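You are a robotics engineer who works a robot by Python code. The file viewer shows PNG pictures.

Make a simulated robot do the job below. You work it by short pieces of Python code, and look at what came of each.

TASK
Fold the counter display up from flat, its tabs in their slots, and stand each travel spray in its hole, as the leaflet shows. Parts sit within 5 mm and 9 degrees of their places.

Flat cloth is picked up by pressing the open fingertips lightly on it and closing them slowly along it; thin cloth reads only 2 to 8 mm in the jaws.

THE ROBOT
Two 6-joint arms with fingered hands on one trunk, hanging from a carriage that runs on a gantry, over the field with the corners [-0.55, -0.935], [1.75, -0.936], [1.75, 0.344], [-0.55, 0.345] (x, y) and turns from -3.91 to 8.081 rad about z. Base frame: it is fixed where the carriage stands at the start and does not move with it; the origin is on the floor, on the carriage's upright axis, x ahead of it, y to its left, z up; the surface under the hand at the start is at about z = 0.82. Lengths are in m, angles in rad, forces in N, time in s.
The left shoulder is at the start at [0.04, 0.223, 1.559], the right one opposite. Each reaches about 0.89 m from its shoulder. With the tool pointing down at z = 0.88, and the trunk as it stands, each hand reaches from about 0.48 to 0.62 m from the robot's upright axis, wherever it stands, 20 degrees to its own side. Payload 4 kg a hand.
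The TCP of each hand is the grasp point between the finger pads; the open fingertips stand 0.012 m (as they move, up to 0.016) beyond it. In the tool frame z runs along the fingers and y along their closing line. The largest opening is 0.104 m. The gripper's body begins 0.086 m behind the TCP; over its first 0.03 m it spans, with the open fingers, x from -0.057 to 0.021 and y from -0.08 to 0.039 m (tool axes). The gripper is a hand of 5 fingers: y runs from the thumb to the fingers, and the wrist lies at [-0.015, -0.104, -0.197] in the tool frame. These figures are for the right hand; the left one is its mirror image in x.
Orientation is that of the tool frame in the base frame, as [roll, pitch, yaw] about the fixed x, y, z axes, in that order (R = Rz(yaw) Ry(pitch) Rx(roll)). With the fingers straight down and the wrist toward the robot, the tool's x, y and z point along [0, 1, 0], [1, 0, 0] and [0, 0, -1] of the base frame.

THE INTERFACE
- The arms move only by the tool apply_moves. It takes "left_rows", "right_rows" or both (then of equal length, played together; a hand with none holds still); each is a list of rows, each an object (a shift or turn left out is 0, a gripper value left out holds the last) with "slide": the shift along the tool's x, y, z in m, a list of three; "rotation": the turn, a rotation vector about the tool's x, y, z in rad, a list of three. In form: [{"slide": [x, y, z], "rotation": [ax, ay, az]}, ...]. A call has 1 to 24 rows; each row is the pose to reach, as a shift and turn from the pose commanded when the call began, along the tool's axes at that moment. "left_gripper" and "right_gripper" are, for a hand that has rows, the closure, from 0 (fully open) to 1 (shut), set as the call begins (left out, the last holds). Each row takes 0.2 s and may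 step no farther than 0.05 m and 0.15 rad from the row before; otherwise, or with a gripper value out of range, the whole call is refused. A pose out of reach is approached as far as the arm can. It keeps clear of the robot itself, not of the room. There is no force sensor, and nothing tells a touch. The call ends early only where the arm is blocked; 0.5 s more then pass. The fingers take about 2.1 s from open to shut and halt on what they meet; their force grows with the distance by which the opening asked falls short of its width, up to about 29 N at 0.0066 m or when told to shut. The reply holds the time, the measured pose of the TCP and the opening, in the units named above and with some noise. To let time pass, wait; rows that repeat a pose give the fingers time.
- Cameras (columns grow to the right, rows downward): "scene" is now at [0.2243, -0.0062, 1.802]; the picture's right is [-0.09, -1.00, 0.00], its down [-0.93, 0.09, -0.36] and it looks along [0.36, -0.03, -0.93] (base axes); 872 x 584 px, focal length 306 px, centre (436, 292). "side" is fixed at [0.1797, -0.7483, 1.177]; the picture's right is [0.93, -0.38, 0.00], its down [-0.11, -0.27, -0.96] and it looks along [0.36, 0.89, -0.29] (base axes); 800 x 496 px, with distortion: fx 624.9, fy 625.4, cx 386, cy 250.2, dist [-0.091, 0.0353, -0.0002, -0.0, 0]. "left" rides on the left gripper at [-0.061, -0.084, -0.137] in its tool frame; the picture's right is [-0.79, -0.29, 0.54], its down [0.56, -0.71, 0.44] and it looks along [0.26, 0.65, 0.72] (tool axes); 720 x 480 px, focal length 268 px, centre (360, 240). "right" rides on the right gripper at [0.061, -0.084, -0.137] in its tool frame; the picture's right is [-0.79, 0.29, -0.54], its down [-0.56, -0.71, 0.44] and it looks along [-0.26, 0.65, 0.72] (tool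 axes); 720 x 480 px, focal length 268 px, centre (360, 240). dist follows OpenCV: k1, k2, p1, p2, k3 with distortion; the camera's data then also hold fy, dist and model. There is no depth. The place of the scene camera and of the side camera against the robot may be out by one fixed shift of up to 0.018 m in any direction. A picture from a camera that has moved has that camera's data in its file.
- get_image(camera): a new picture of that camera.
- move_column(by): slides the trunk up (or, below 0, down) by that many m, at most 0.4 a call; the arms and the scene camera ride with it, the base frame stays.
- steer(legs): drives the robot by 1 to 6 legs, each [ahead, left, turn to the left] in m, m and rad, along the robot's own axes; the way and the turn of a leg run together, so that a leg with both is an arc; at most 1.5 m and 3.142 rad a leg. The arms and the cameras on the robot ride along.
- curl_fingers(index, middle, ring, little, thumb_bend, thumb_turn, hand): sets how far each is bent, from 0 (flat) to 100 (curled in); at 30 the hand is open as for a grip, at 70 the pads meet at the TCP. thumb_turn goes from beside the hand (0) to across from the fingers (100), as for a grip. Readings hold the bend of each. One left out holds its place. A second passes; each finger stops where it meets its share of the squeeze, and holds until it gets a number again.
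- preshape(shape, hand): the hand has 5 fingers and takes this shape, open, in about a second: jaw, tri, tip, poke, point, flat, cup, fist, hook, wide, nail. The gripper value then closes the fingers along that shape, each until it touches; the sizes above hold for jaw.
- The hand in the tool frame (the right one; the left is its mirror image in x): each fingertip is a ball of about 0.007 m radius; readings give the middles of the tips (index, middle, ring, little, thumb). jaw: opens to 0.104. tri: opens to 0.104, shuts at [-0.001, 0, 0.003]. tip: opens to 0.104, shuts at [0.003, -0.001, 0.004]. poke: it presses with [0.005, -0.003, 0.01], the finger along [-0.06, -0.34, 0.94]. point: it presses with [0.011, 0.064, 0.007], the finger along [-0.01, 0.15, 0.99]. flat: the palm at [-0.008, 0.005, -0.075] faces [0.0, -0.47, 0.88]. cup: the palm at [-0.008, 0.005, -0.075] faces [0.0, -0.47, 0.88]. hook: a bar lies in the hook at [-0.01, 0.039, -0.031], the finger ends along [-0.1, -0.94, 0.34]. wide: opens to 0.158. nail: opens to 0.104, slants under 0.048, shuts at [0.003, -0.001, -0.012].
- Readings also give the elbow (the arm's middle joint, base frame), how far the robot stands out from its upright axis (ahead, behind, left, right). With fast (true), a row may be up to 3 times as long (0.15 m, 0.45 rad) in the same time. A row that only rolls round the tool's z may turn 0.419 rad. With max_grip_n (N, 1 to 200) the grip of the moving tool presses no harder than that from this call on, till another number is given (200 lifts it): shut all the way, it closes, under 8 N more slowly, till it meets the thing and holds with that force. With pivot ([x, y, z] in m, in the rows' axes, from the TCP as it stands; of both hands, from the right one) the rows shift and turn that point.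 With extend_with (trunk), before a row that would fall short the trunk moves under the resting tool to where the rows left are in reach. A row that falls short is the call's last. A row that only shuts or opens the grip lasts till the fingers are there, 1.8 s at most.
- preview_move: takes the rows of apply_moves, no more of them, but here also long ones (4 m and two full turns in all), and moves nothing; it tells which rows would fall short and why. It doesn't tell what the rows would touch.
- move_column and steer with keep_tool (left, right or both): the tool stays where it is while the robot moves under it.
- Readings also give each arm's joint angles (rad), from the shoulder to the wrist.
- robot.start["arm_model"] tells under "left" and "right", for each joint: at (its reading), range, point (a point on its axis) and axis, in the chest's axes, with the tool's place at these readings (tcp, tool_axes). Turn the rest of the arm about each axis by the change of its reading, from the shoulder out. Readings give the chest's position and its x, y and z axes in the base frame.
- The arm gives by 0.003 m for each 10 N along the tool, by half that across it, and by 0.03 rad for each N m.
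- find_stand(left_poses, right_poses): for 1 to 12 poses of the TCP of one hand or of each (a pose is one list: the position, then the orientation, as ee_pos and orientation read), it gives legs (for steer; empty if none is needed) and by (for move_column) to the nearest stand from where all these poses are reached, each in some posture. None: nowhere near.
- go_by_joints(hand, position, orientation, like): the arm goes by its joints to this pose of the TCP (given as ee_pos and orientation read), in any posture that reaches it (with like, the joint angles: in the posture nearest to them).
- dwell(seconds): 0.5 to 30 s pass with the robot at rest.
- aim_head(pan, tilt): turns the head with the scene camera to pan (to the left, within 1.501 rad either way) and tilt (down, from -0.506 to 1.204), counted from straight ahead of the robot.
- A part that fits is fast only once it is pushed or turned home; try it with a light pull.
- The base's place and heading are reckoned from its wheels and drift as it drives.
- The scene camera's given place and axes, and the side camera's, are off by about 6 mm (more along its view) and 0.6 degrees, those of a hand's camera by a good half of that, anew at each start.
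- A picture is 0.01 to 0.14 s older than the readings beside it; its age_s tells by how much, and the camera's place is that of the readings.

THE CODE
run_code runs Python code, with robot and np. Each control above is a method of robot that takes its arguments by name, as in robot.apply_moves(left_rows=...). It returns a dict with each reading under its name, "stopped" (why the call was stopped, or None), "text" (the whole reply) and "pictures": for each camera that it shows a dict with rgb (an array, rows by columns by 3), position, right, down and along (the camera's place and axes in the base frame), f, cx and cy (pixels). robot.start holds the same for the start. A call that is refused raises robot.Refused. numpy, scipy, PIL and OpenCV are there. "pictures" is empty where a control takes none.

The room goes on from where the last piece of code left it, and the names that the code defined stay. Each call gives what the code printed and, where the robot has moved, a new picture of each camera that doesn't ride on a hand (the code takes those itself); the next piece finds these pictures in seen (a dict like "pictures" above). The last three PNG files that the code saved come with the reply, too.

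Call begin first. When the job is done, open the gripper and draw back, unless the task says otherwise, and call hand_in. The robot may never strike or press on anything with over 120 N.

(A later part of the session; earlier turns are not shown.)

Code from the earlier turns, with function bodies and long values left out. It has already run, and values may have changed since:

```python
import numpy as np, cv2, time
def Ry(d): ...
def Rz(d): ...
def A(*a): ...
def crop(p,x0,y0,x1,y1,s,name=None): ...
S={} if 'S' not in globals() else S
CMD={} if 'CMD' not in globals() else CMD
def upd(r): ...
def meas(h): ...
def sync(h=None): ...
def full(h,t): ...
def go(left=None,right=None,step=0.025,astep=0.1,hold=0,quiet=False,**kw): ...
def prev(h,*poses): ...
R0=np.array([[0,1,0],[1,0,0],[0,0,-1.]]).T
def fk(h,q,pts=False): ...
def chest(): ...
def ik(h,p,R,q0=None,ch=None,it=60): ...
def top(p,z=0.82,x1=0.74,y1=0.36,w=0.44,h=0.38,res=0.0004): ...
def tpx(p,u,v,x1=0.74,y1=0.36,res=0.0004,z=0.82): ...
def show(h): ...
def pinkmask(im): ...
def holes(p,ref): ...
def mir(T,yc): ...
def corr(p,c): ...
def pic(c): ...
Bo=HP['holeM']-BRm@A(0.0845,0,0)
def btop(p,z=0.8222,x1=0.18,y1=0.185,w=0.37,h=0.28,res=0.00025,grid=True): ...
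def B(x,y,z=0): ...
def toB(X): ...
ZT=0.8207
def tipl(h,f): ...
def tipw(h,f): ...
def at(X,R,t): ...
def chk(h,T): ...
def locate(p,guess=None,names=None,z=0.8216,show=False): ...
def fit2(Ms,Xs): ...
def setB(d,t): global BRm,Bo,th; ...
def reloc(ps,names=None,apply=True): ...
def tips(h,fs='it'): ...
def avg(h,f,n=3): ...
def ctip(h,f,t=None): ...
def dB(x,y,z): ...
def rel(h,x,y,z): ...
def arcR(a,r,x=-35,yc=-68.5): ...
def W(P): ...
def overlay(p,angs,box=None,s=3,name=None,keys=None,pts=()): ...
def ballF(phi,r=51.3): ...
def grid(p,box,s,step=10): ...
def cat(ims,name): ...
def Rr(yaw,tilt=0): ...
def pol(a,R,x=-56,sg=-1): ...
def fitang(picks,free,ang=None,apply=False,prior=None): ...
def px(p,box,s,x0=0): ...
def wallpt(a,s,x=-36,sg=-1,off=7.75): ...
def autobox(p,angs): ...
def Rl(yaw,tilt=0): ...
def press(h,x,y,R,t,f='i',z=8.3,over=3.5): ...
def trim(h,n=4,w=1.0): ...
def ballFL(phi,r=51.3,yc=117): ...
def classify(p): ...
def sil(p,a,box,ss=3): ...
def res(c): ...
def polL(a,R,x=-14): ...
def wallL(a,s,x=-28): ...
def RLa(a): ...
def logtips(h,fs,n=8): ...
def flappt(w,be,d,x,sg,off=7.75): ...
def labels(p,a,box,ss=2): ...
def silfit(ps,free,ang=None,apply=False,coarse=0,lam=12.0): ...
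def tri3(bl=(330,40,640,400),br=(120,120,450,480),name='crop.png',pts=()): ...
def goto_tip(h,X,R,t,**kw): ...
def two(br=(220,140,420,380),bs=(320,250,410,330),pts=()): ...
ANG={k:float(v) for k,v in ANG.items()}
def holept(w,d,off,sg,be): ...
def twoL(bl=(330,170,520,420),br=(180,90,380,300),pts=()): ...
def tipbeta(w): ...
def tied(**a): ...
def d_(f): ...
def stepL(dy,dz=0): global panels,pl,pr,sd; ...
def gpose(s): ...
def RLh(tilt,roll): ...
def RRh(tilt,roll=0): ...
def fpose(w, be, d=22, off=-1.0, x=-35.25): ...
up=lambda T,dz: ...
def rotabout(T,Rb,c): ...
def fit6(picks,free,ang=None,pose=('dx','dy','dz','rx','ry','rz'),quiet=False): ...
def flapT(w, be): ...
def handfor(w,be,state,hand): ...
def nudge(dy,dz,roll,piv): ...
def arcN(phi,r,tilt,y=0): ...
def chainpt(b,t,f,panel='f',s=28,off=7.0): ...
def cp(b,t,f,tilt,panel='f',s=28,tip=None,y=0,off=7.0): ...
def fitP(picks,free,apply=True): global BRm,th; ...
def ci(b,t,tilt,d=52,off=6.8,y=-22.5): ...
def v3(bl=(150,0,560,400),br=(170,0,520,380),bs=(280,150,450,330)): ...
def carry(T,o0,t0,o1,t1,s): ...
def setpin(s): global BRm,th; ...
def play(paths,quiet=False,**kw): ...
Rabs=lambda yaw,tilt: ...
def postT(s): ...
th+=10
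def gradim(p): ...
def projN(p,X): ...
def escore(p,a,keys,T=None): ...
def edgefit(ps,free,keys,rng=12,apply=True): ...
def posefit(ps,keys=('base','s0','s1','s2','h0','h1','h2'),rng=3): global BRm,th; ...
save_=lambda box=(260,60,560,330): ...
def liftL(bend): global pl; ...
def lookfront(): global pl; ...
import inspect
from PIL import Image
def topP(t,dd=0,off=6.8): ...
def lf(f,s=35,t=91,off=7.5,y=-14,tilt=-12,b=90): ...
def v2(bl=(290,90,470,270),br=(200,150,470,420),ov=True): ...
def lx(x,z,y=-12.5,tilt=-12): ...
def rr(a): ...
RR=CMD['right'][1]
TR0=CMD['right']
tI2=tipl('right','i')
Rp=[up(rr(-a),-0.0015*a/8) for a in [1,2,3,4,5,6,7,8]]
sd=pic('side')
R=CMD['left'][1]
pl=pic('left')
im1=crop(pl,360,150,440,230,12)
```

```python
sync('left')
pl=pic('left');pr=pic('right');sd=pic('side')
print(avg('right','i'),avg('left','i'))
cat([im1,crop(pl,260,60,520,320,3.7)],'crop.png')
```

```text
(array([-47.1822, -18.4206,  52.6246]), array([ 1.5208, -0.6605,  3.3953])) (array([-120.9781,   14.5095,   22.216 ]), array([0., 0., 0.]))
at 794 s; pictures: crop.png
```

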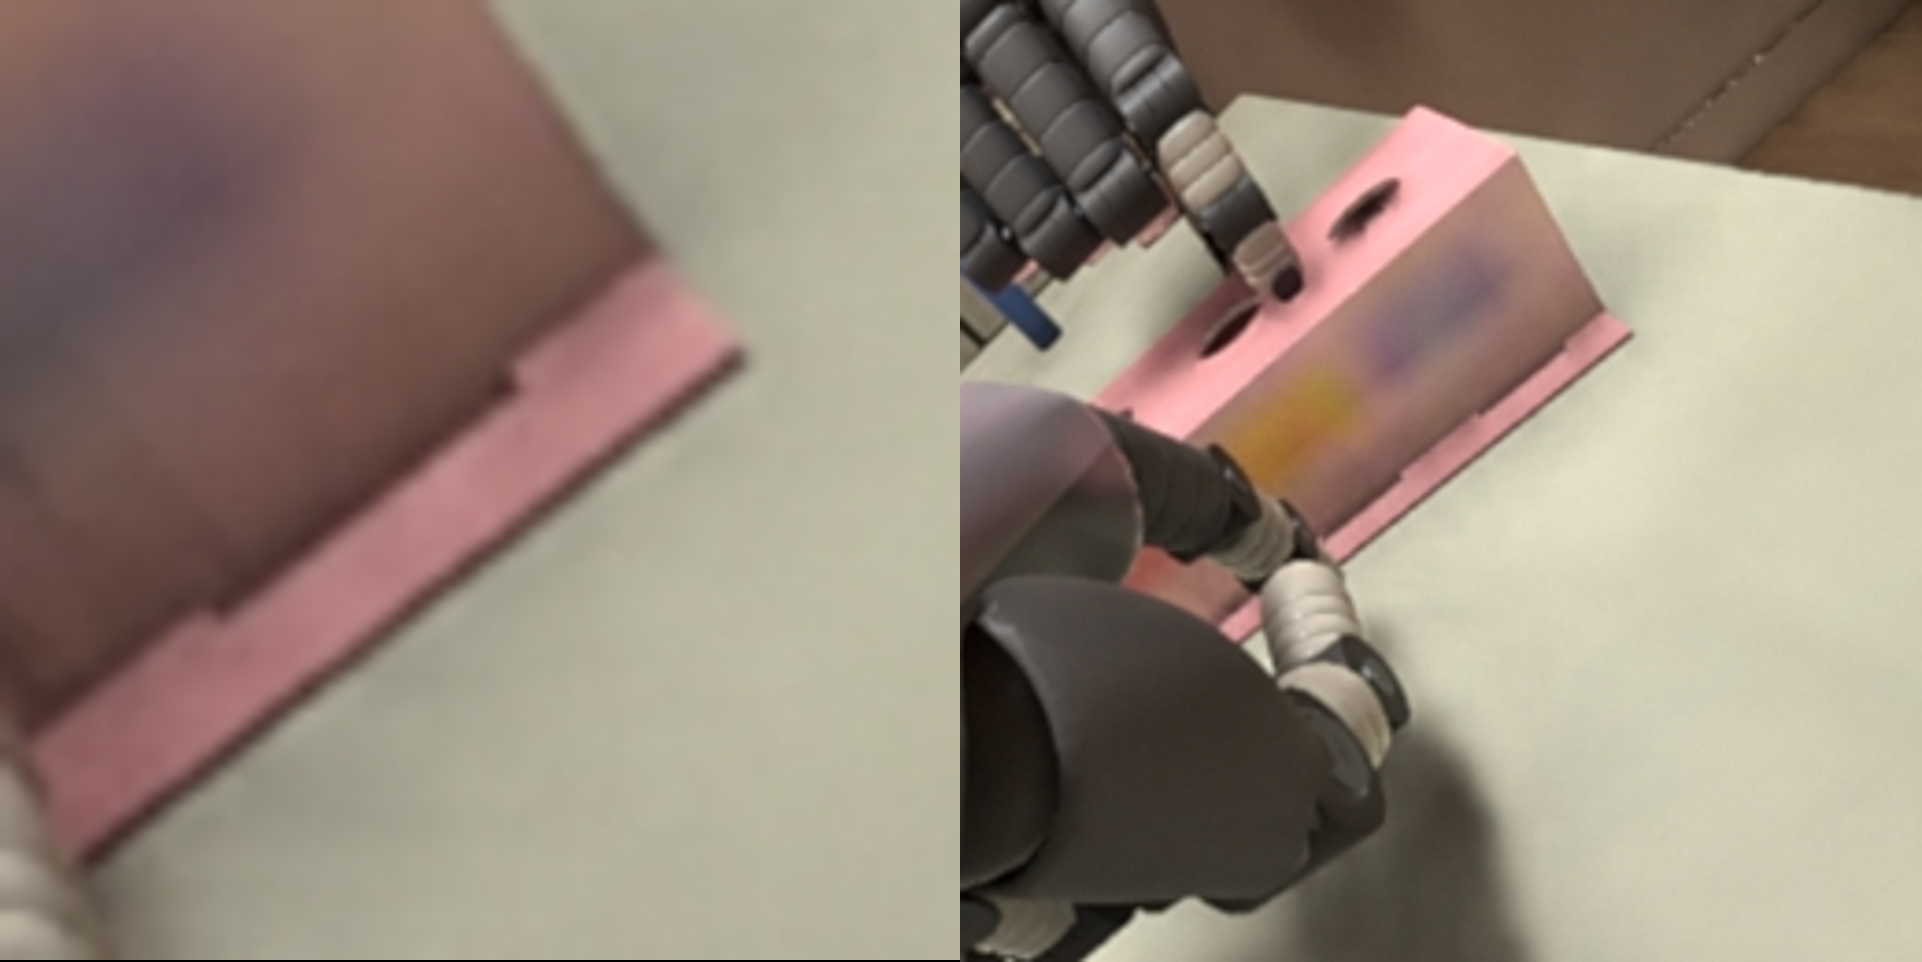

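```python
go(left=lx(-110,16,-14),quiet=True)
go(left=lx(-92,12,-14),quiet=True)
print(avg('left','i'))
go(left=lx(-84,12,-14),quiet=True,step=0.003)
print(avg('left','i'))
pl=pic('left'); im1=crop(pl,340,100,460,230,8)
RR=CMD['right'][1]
play({'right':[(rel('right',x,0,z),RR) for x,z in [(0,1),(0,2),(0.3,3),(0.8,4),(1.5,5),(2.5,6),(3.5,7),(4.5,8),(5,9)]]},quiet=True)
upd(robot.dwell(seconds=3))
print(avg('right','i'),avg('right','t'))
pl=pic('left');pr=pic('right');sd=pic('side')
cat([im1,crop(pl,340,100,460,230,8)],'crop.png')
cat([crop(pr,200,150,470,420,3.6),crop(sd,295,240,425,310,7)],'crop2.png')
```

```text
NOTE {'left hand out of reach, approached as far as the arm can': 'row 1 (row 1: joint 3 at its end (1 is at the shoulder); short by 0.007 m and 0.0 rad)'}
STOPPED None
left err [21.6412  4.8954  3.4339] [ 0.202  -0.1447 -1.5955]
Traceback (most recent call last):
  File "code190", line 2, in <module>
    go(left=lx(-110,16,-14),quiet=True)
    ~~^^^^^^^^^^^^^^^^^^^^^^^^^^^^^^^^^
  File "code145", line 7, in play
    if np.linalg.norm(CMD[h][0]-T[0])>0.0005 or np.linalg.norm(meas(h)[0]-T[0])>0.012: raise RuntimeError('move fell short: '+h)
                                                                                       ^^^^^^^^^^^^^^^^^^^^^^^^^^^^^^^^^^^^^^^^^
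RuntimeError: move fell short: left
at 795 s; pictures: scene, side
```

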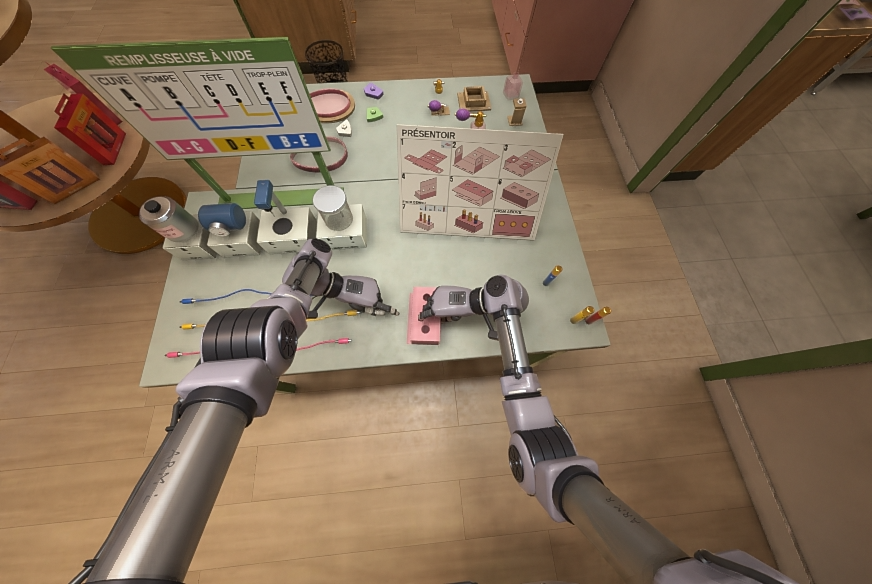

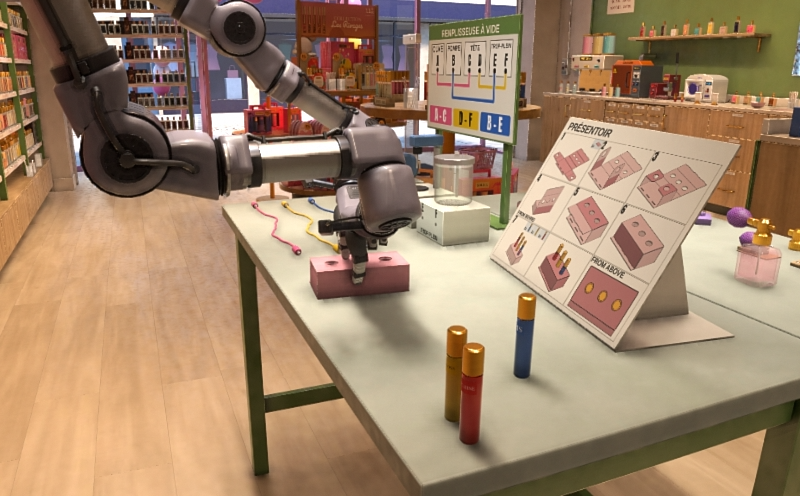

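```python
sync('left')
print({k:v for k,v in S.items() if 'joint' in k or 'elbow' in k or 'chest' in k})
for j in robot.start['arm_model']['left'].items() if isinstance(robot.start['arm_model']['left'],dict) else robot.start['arm_model']['left']: print(j)
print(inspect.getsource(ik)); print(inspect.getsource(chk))
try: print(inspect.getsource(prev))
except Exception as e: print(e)
```

```text
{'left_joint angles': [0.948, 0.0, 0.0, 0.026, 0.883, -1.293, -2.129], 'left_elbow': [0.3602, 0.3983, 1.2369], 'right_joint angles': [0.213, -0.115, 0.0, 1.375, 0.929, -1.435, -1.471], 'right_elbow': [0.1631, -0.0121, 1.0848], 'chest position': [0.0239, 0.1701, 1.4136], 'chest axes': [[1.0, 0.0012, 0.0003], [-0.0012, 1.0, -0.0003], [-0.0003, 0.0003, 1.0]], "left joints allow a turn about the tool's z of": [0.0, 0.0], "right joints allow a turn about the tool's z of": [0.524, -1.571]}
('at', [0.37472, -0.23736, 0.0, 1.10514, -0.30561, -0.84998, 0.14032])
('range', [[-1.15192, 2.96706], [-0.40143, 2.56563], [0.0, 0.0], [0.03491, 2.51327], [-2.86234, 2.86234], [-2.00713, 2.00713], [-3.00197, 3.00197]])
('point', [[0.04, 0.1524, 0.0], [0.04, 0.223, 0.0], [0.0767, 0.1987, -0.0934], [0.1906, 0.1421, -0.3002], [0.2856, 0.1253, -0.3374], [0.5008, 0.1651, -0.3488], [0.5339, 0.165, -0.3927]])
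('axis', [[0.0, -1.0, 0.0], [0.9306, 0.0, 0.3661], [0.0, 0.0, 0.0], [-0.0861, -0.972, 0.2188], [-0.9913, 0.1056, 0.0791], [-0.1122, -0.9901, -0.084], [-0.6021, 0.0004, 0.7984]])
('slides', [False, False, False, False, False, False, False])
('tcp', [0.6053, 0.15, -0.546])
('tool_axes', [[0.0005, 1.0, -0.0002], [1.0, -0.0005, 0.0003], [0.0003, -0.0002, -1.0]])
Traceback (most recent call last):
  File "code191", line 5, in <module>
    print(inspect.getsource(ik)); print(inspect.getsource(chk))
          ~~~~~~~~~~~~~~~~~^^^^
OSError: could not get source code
at 795 s; pictures: none, as the robot has not moved
```

```python
pl=pic('left'); im1=crop(pl,310,70,470,230,6)
RR=CMD['right'][1]
play({'right':[(rel('right',x,0,z),RR) for x,z in [(0,1),(0,2),(0.3,3),(0.8,4),(1.5,5),(2.5,6),(3.5,7),(4.5,8),(5,9)]]},quiet=True)
upd(robot.dwell(seconds=3))
print(avg('right','i'),avg('right','t'))
pl=pic('left');pr=pic('right');sd=pic('side')
cat([im1,crop(pl,310,70,470,230,6)],'crop.png')
cat([crop(pr,200,150,470,420,3.6),crop(sd,295,240,425,310,7)],'crop2.png')
```

```text
(array([-41.6164, -17.684 ,  56.8879]), array([ 2.1598, -1.4015, -1.0047])) (array([ 14.5105, -10.6519,  35.8924]), array([ 2.1598, -1.4015, -1.0047]))
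at 800 s; pictures: scene, side, crop.png, crop2.png
```

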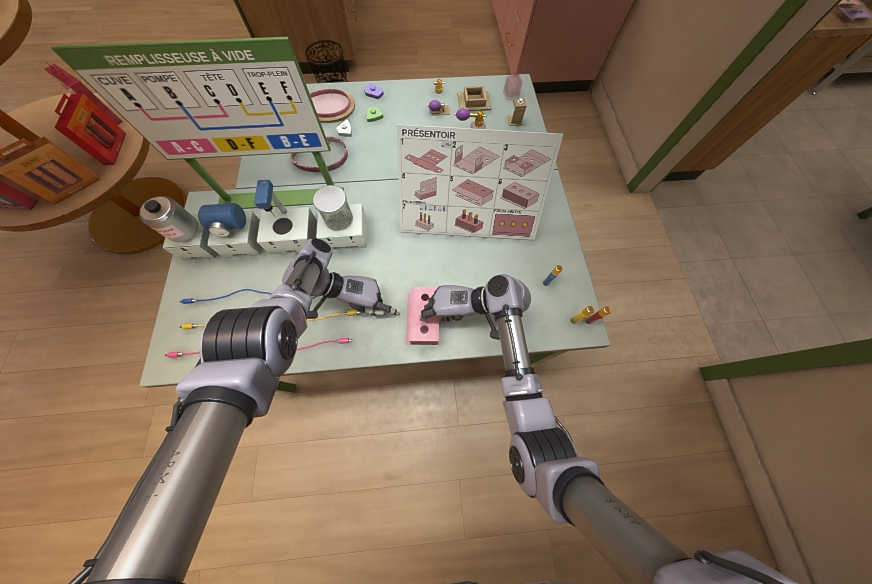

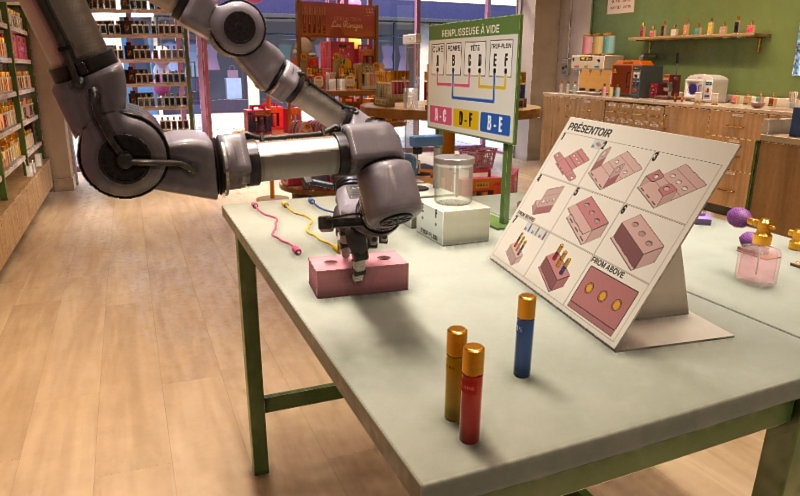

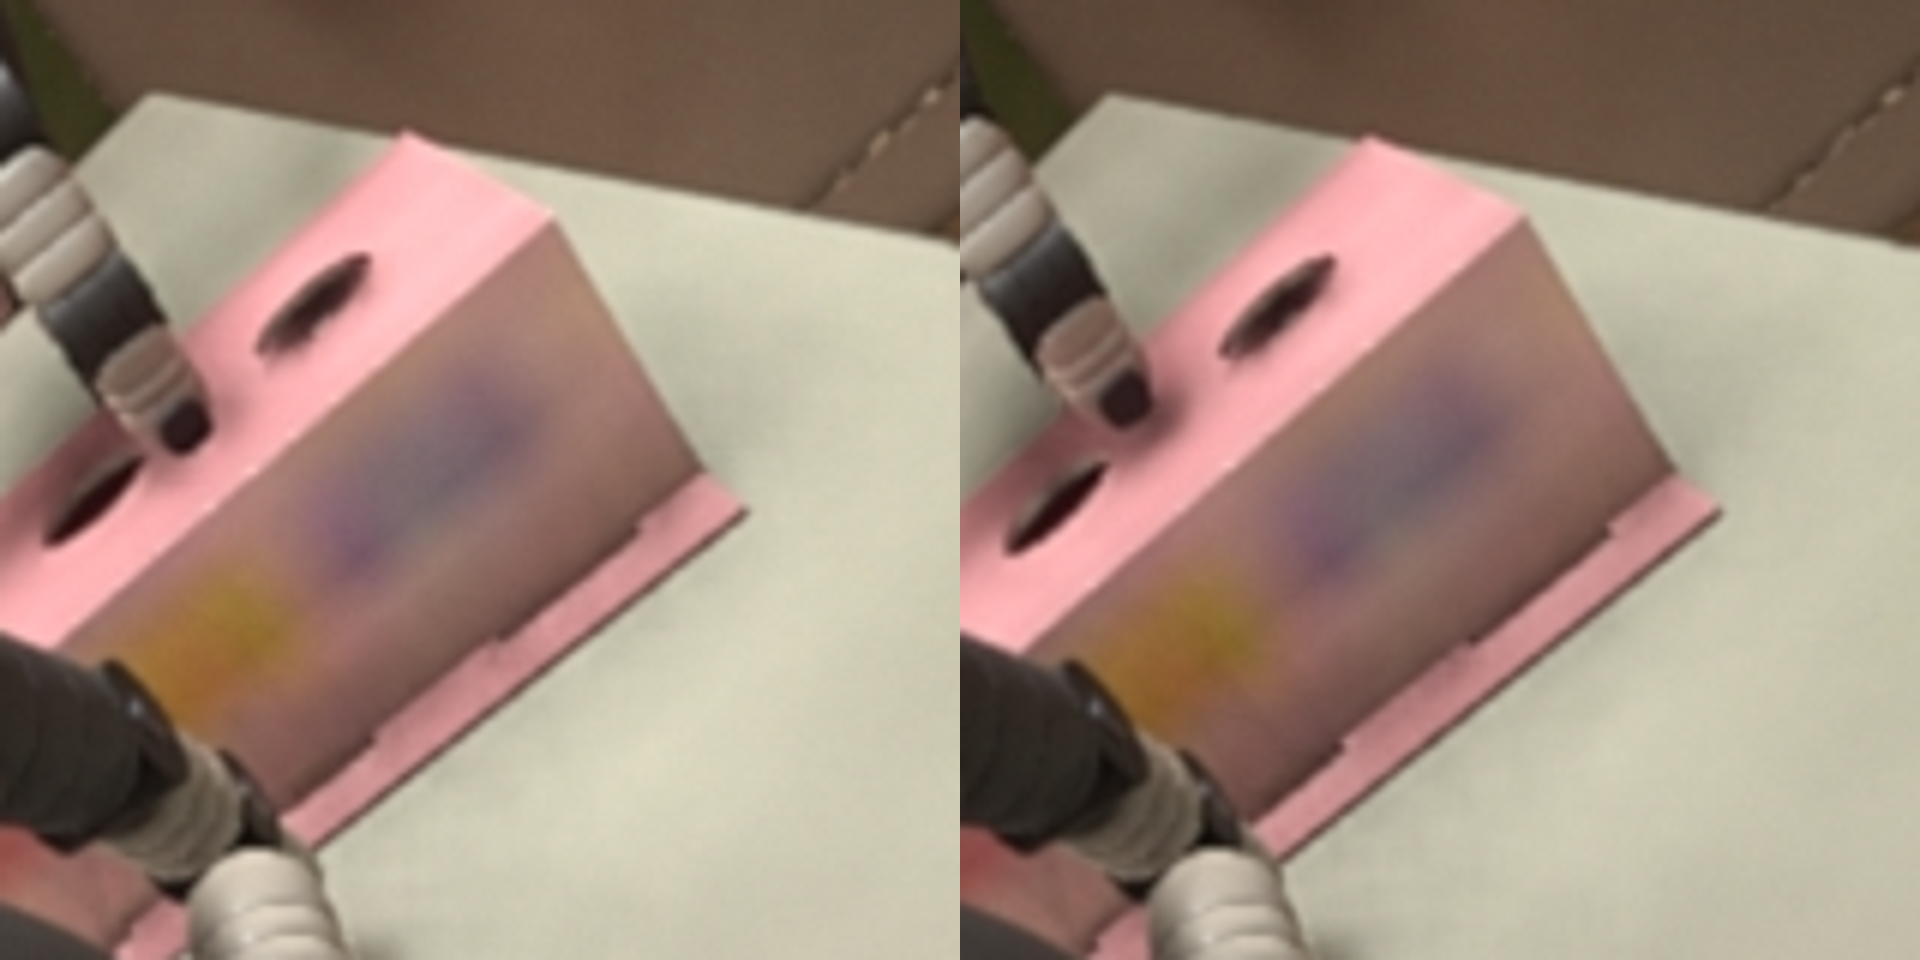

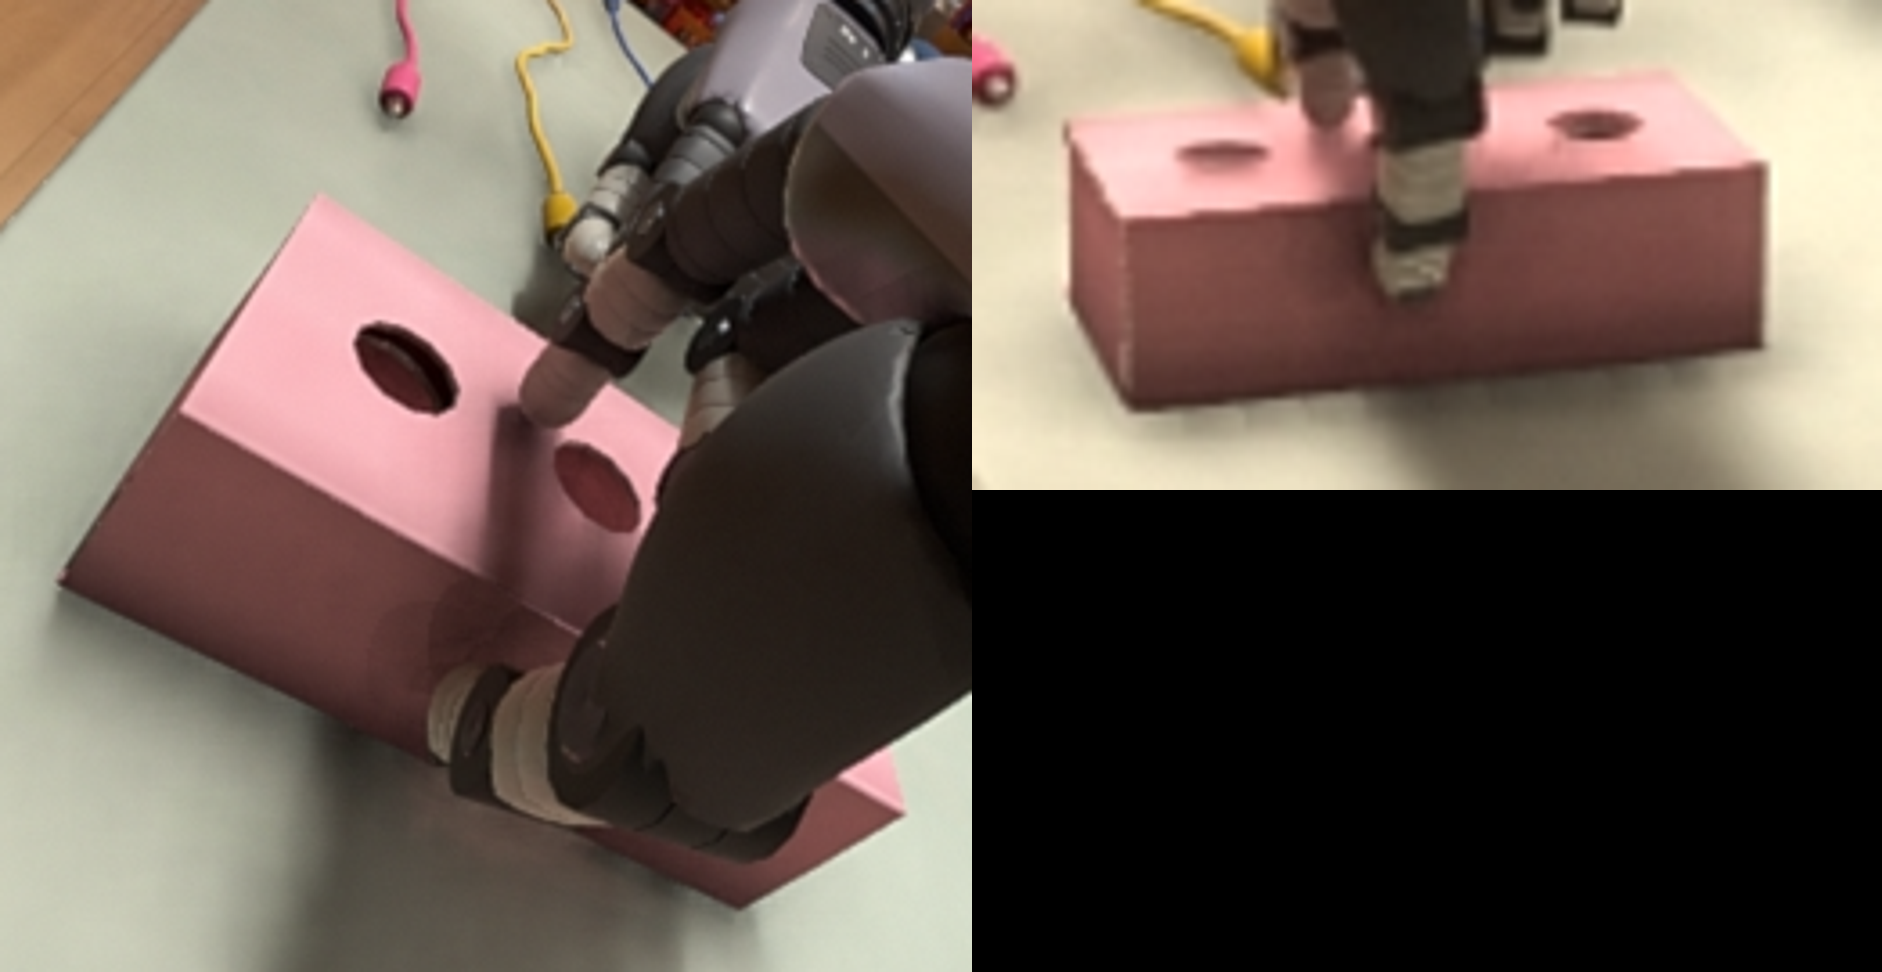

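```python
RR=CMD['right'][1]
go(right=(rel('right',12,0,15),RR),quiet=True,step=0.01)
go(right=(rel('right',10,0,30),RR),quiet=True)
upd(robot.move_column(by=0.12)); sync()
from scipy.spatial.transform import Rotation as Rot
p,R=meas('left'); print(p,S['left_joint angles'],meas('right')[0])
pt=p+A(-0.06,0,0.03)
r=robot.go_by_joints(hand='left',position=list(map(float,pt)),orientation=list(map(float,Rot.from_matrix(R).as_euler('xyz'))),like=[0.2,0,0,1.3,0.85,-1.5,-1.6]); upd(r); sync()
print(r['stopped'],meas('left')[0],S['left_joint angles'])
upd(robot.dwell(seconds=5))
pl=pic('left');pr=pic('right');sd=pic('side')
cat([Image.fromarray(pl['rgb']),Image.fromarray(pr['rgb'])],'crop.png')
```

```text
[0.5363 0.295  0.9467] [0.951, -0.002, 0.0, 0.021, 0.883, -1.295, -2.128] [0.4816 0.112  1.0347]
None [0.4753 0.2943 0.9765] [0.318, -0.007, 0.0, 1.286, 0.84, -1.707, -1.653]
at 811 s; pictures: scene, side, crop.png
```

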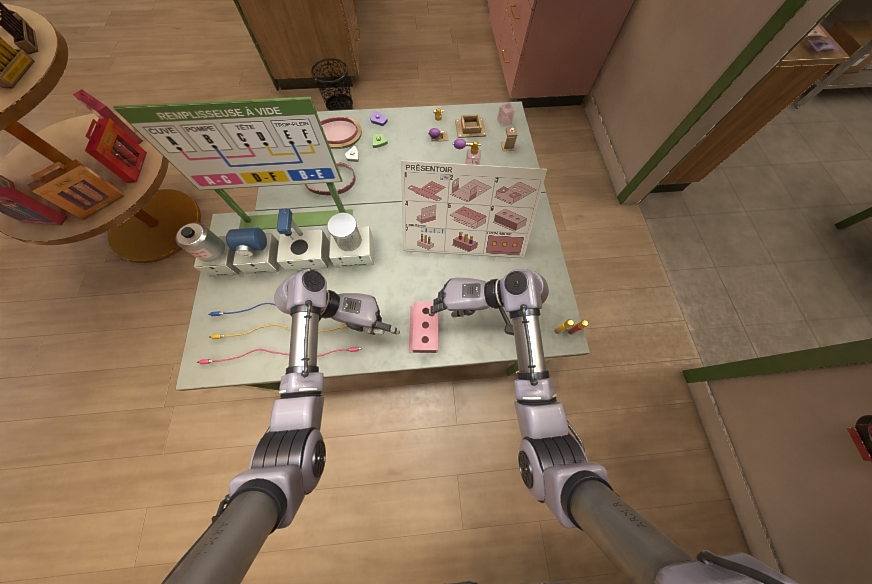

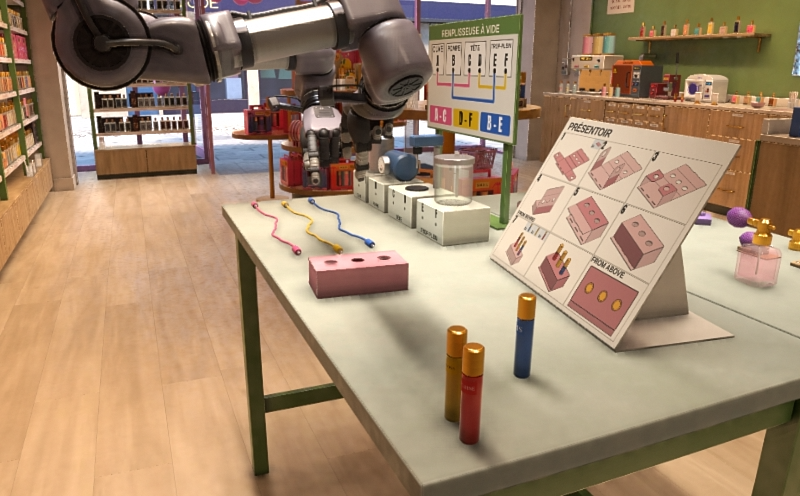

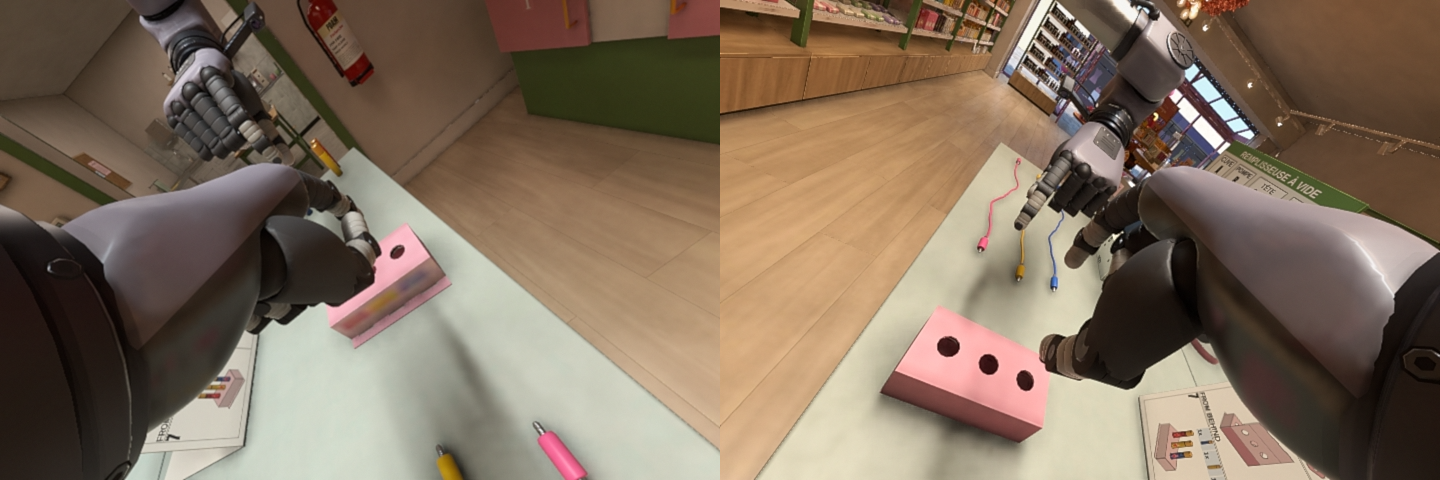

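```python
ANG.update(b=89,t=92.5,f=90)
cat([overlay(pl,ANG,box=(310,200,470,360),s=6),overlay(pr,ANG,box=(150,280,350,460),s=5)],'crop.png')
cat([crop(pl,310,200,470,360,6),crop(pr,150,280,350,460,5)],'crop2.png')
print(Bo,th)
```

```text
[0.4954 0.1201 0.8216] -97.34238045833159
at 811 s; pictures: crop.png, crop2.png
```

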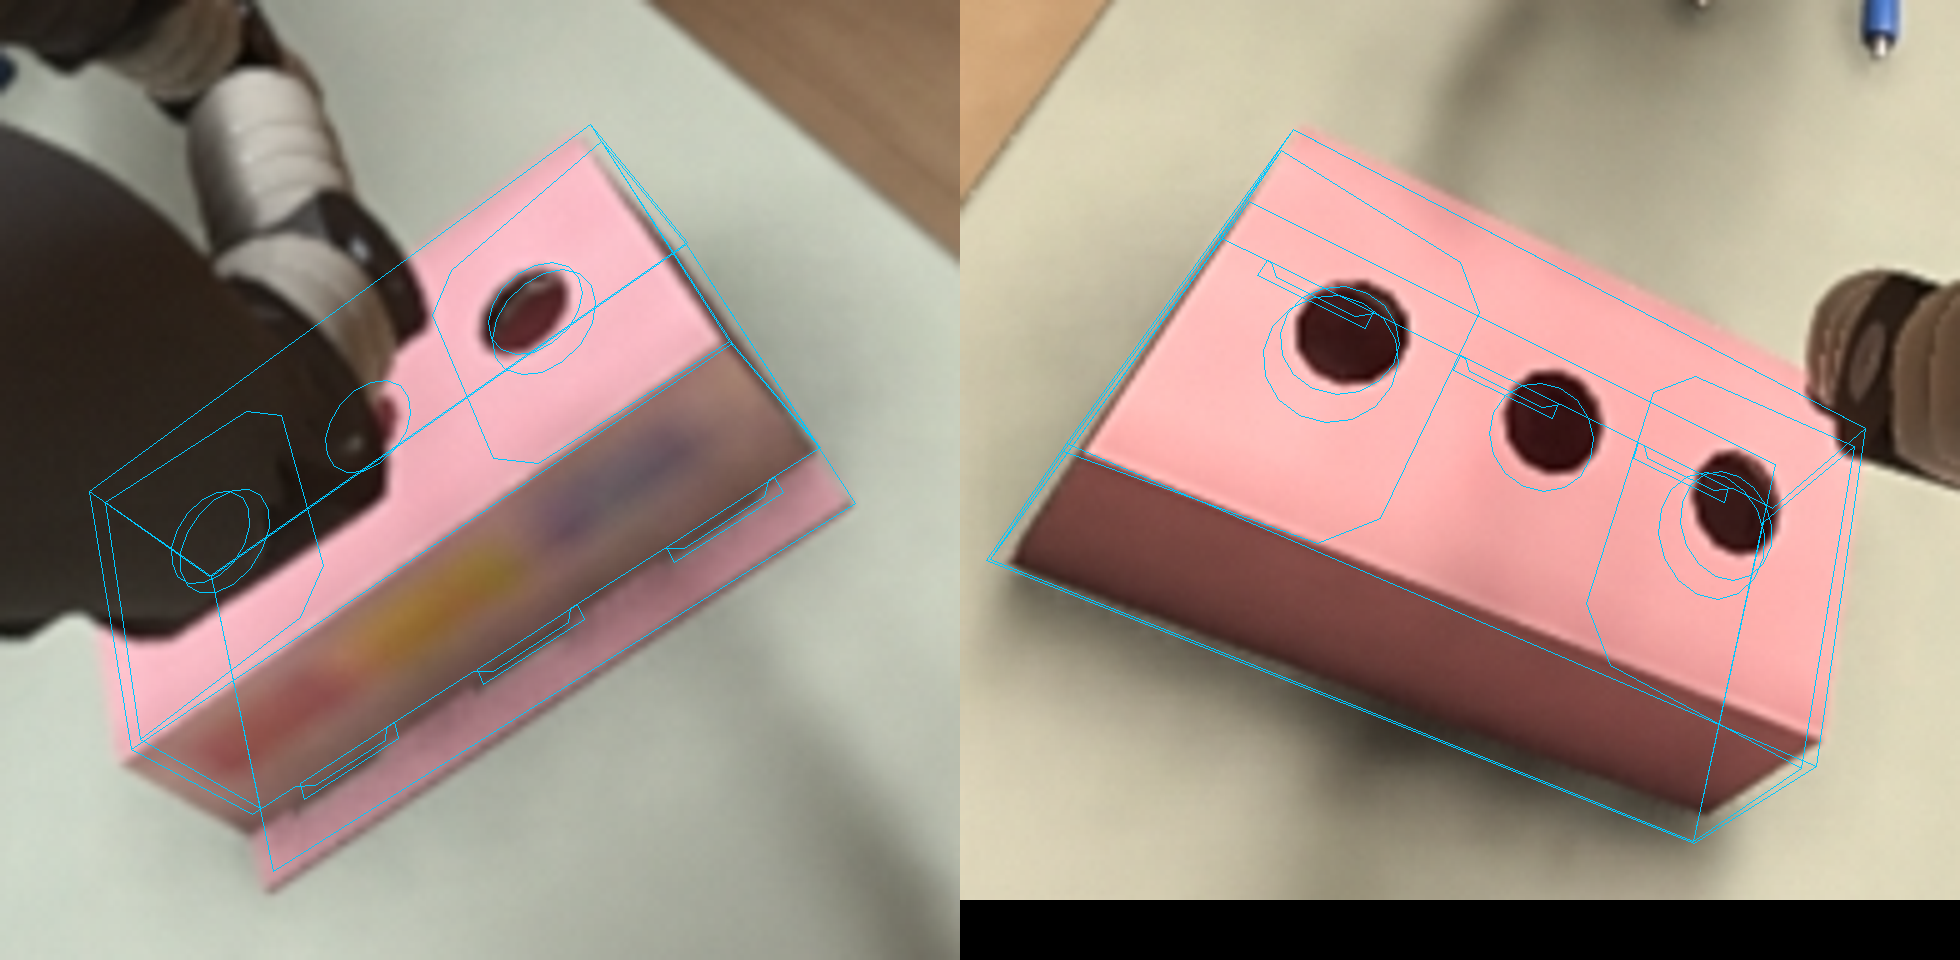

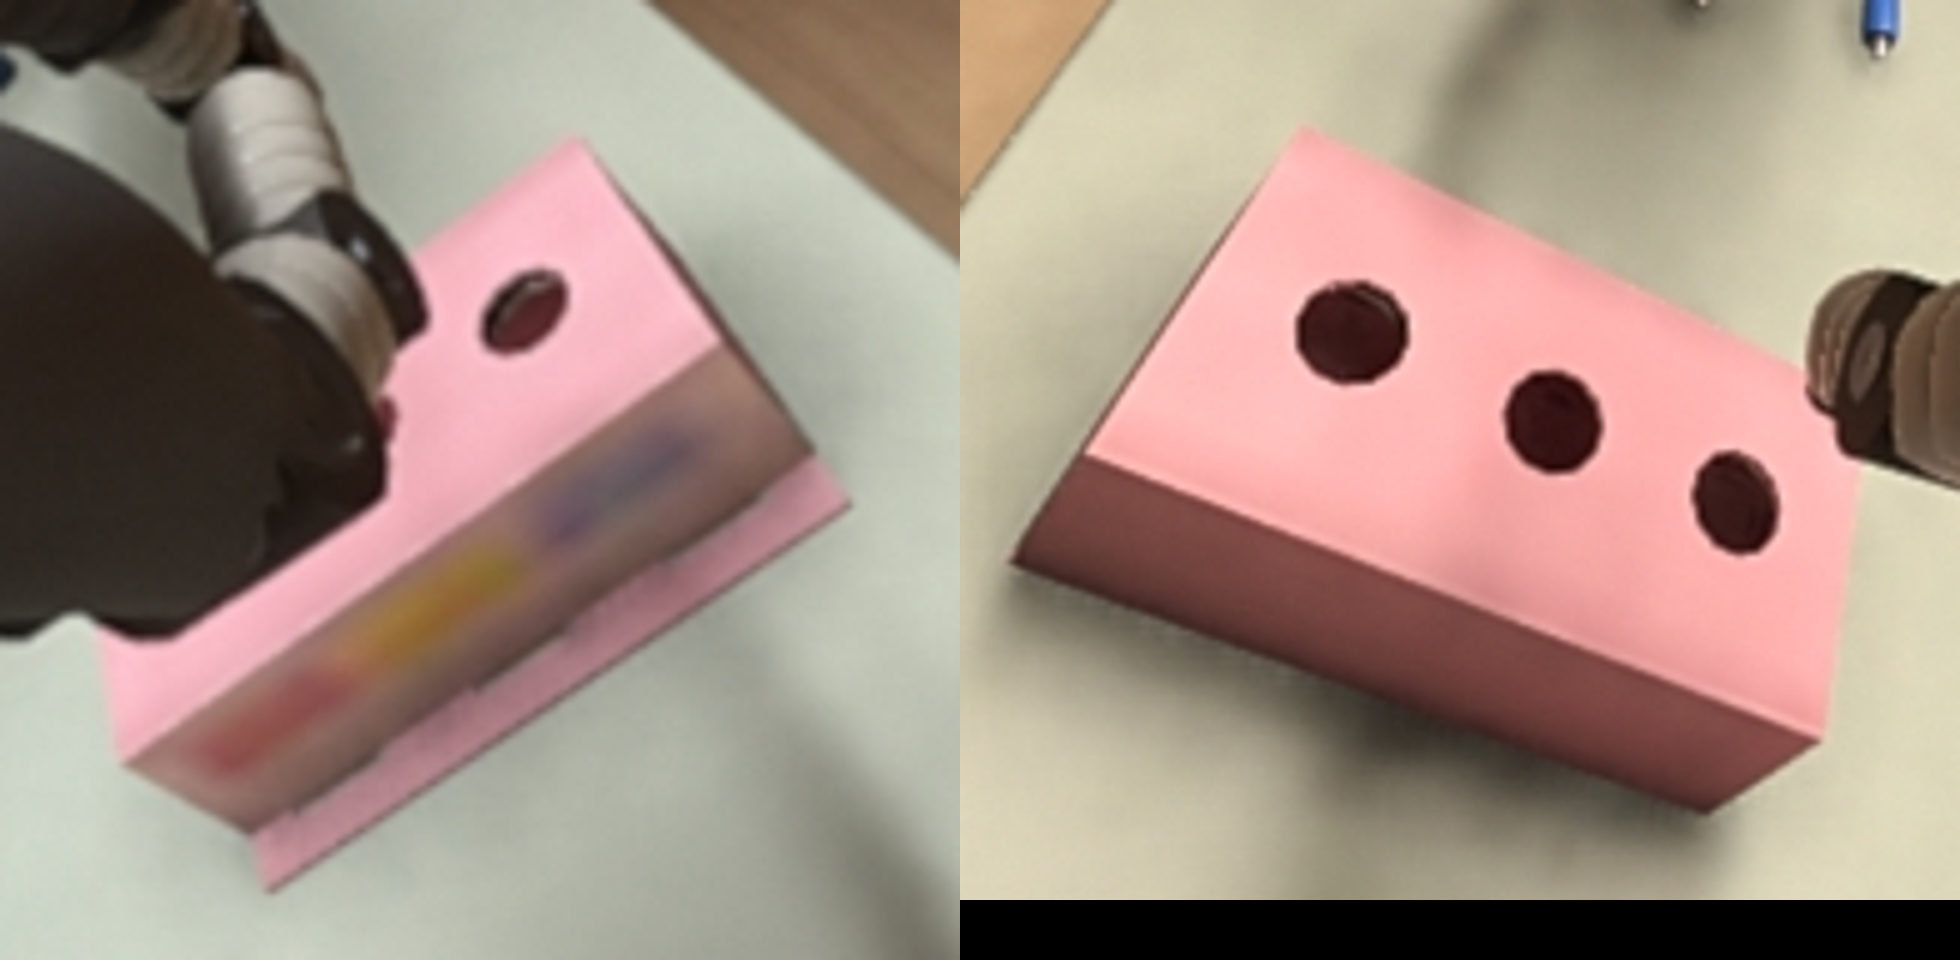

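```python
a=px(pl,(310,200,470,360),6); b_=px(pr,(150,280,350,460),5,960)
picks=[a('back',2,578,134),a('top',2,719,343),a('top',1,123,764),a('base',2,851,505),a('base',3,268,890),a('h2',None,525,311),a('front',14,816,452),a('front',1,250,835),
 b_('back',3,1010,563),b_('back',2,1086,453),b_('top',2,1305,124),b_('back',1,1823,740),b_('back',0,1705,814),b_('h2',None,1352,332),b_('h1',None,1553,422),b_('h0',None,1736,502)]
_=fit6(picks,['b','t','f'])
fitP(picks,['b','t','f'])
print(Bo,th)
def box_pose(Bo_,th_,x=-37,y=0,z=38,tilt=0):
    return (A(Bo_[0],Bo_[1],ZT)+Rz(th_)@A(x,y,z)/1000, Rz(th_)@Ry(tilt)@R0)
Bo0=A(0.5189,0.1266,ZT); th0=-10.7
e=lambda T:list(map(float,T[0]))+list(map(float,Rot.from_matrix(T[1]).as_euler('xyz')))
Ps=[box_pose(Bo,th,y=-10),box_pose((Bo+Bo0)/2,(th+th0)/2,y=-10),box_pose(Bo0,th0,y=-10),box_pose(Bo,th,y=-10,z=130),box_pose(Bo0,th0,y=-10,z=130)]
r=robot.find_stand(left_poses=[e(T) for T in Ps]); print(r['text'][:600])
print(chk('left',Ps[0]))
```

```text
{'b': 90.8, 't': 90.5, 'f': 91.2, 'dx': -4.1, 'dy': 2.8, 'dz': -1.2, 'rx': 0.0, 'ry': 3.1, 'rz': 1.8} res [ 1.   0.5  0.8 -0.7  0.1  0.4  0.2 -0.7  0.2  0.3  0.6  0.7  0.2 -0.6 -0.3  0.4 -0.6 -0.6 -0.6 -0.5 -0.4 -0.6  1.2  0.8  1.   0.3  0.5  0.4  0.8  0.4  0.9
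  0.8]
{'b': 88.6, 't': 90.8, 'f': 90.0, 'dx': -3.1, 'dy': 2.8, 'rz': 1.8} res [ 0.4 -0.2  0.8 -0.7  0.1  0.3  1.   0.2  1.7  0.6  0.3  0.3  0.2 -0.5 -0.2  0.3 -0.9 -0.2 -0.3 -1.  -0.5 -0.3  1.9  0.7  1.4  0.9  0.7  0.3  0.9  0.4  1.1
  0.9]
[0.4986 0.1229 0.8216] -95.55956457039599
legs: [[0.225, -0.225, 0.0]]
by: 0.0
left q=[ 0.71 -0.28  0.    0.2   0.53 -0.95 -1.8 ] e=0.0122 elbow=[0.27 0.3  1.27] wrist=[0.51 0.27 1.06]
at 811 s; pictures: scene, side
```

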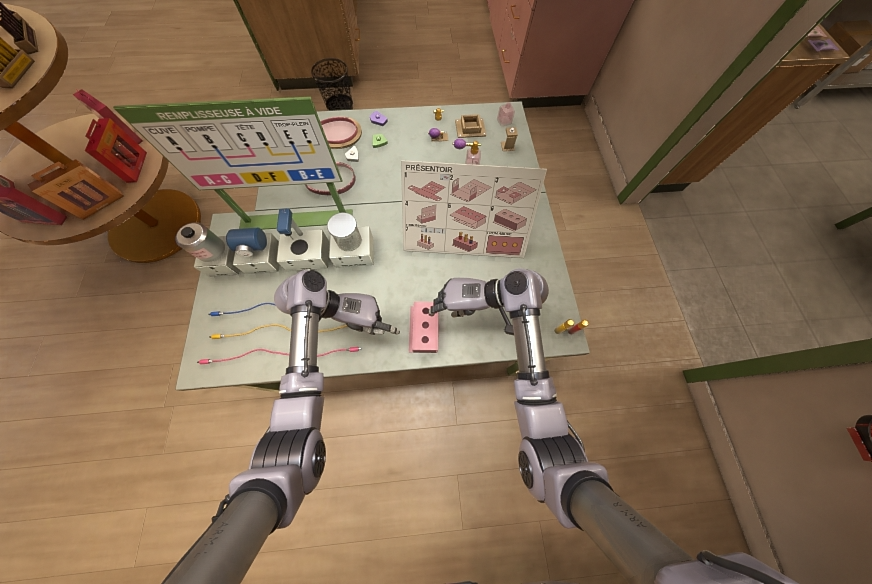

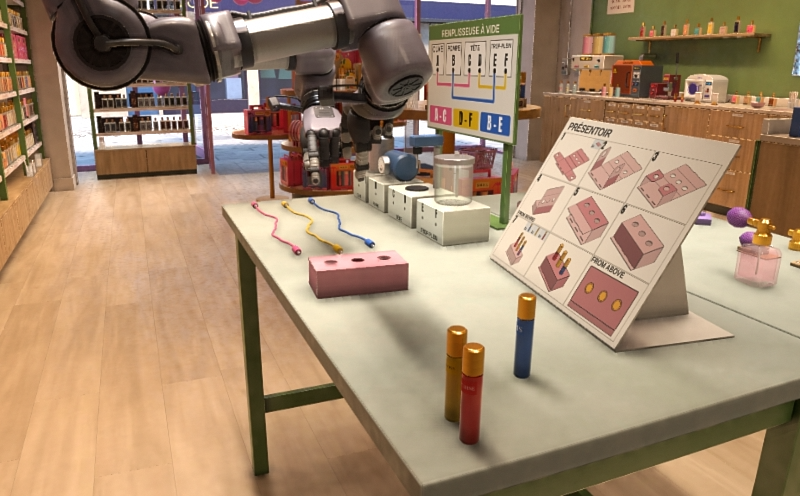

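```python
TRp=(A(0.52,-0.07,1.13),R0.copy()); TLp=(A(0.46,0.36,1.10),Rz(-80)@R0)
print(chk('right',TRp)); print(chk('left',TLp))
go(left=TLp,right=TRp,quiet=True)
upd(robot.preshape(shape='jaw',hand='left')); upd(robot.preshape(shape='tri',hand='right'))
r=robot.steer(legs=[[0,-0.23,0]]); upd(r); sync(); print(r['stopped'],S['chest position'])
r=robot.move_column(by=-0.08); upd(r); sync(); print(r['stopped'],S['chest position'],meas('left')[0],meas('right')[0])
for T in Ps: print(chk('left',T))
show('left');show('right')
```

```text
right q=[ 0.13 -0.12  0.    1.98 -0.1  -1.46 -0.05] e=0.0001 elbow=[ 0.14 -0.01  1.2 ] wrist=[ 0.42 -0.09  1.33]
left q=[ 0.18  0.09  0.    1.92  0.76 -1.87 -1.08] e=0.0000 elbow=[0.15 0.42 1.2 ] wrist=[0.46 0.47 1.3 ]
None [0.0248, -0.0557, 1.5322]
None [0.0249, -0.0565, 1.454] [0.4644 0.1328 1.0194] [ 0.522  -0.2972  1.0492]
left q=[ 0.37  0.09  0.    1.13  0.73 -1.6  -1.72] e=0.0000 elbow=[0.22 0.2  1.15] wrist=[0.52 0.26 1.06]
left q=[ 0.07  0.05  0.    1.52  0.59 -1.22 -1.02] e=0.0000 elbow=[0.12 0.18 1.11] wrist=[0.43 0.24 1.06]
left q=[-0.06 -0.19  0.    1.57 -0.04 -0.87 -0.24] e=0.0001 elbow=[0.07 0.1  1.11] wrist=[0.38 0.16 1.06]
left q=[ 0.32  0.12  0.    1.5   0.79 -1.83 -1.5 ] e=0.0000 elbow=[0.2  0.21 1.14] wrist=[0.52 0.26 1.15]
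left q=[-0.06 -0.25  0.    1.86 -0.09 -1.17 -0.27] e=0.0000 elbow=[0.08 0.08 1.12] wrist=[0.38 0.16 1.15]
left jaw [31.0, 30.0, 30.0, 30.0, 34.0, 98.0] 0.0977 [[-10.7, 56.1, 3.8], [10.3, 58.7, 3.7], [31.1, 59.9, -0.3], [54.9, 55.1, -18.0], [-0.6, -58.8, 1.7]]
right tri [31.0, 30.0, 95.0, 96.0, 34.0, 98.0] 0.0978 [[11.2, 57.5, 3.4], [-10.1, 58.8, 4.5], [-25.9, -7.1, -56.6], [-42.0, -10.2, -61.7], [0.4, -58.8, 2.0]]
at 821 s; pictures: scene, side
```

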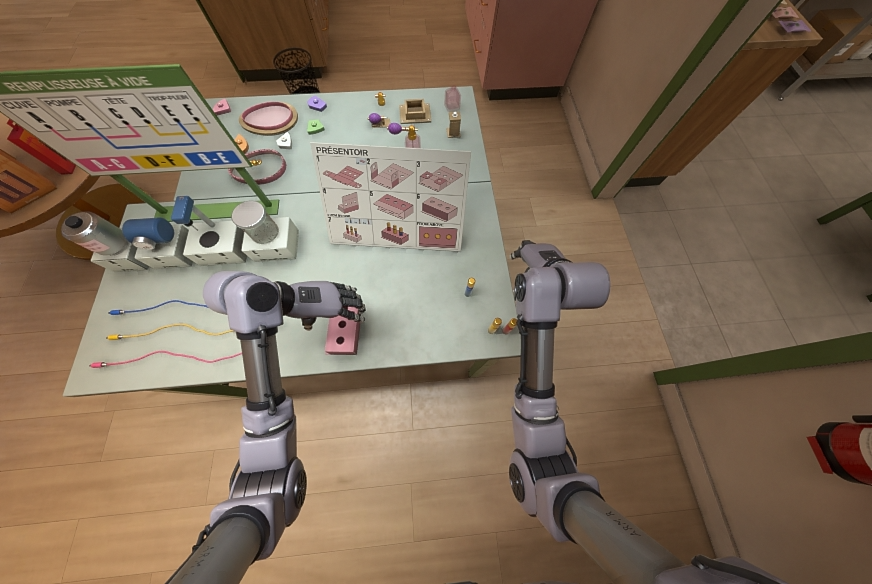

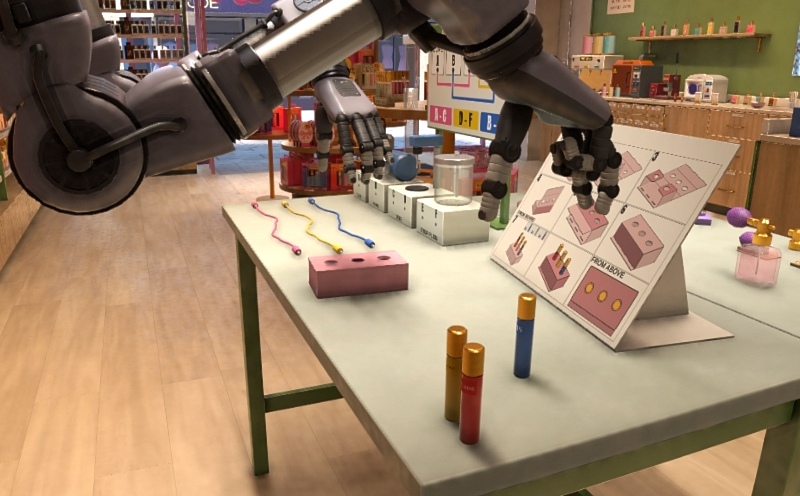

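```python
upd(robot.preshape(shape='tri',hand='left'))
go(left=box_pose(Bo,th,y=-15,z=115),quiet=True)
upd(robot.dwell(seconds=0.5))
pl=pic('left')
cat([overlay(pl,ANG,box=(240,120,560,440),s=3),crop(pl,240,120,560,440,3)],'crop.png')
```

```text
at 828 s; pictures: scene, side, crop.png
```

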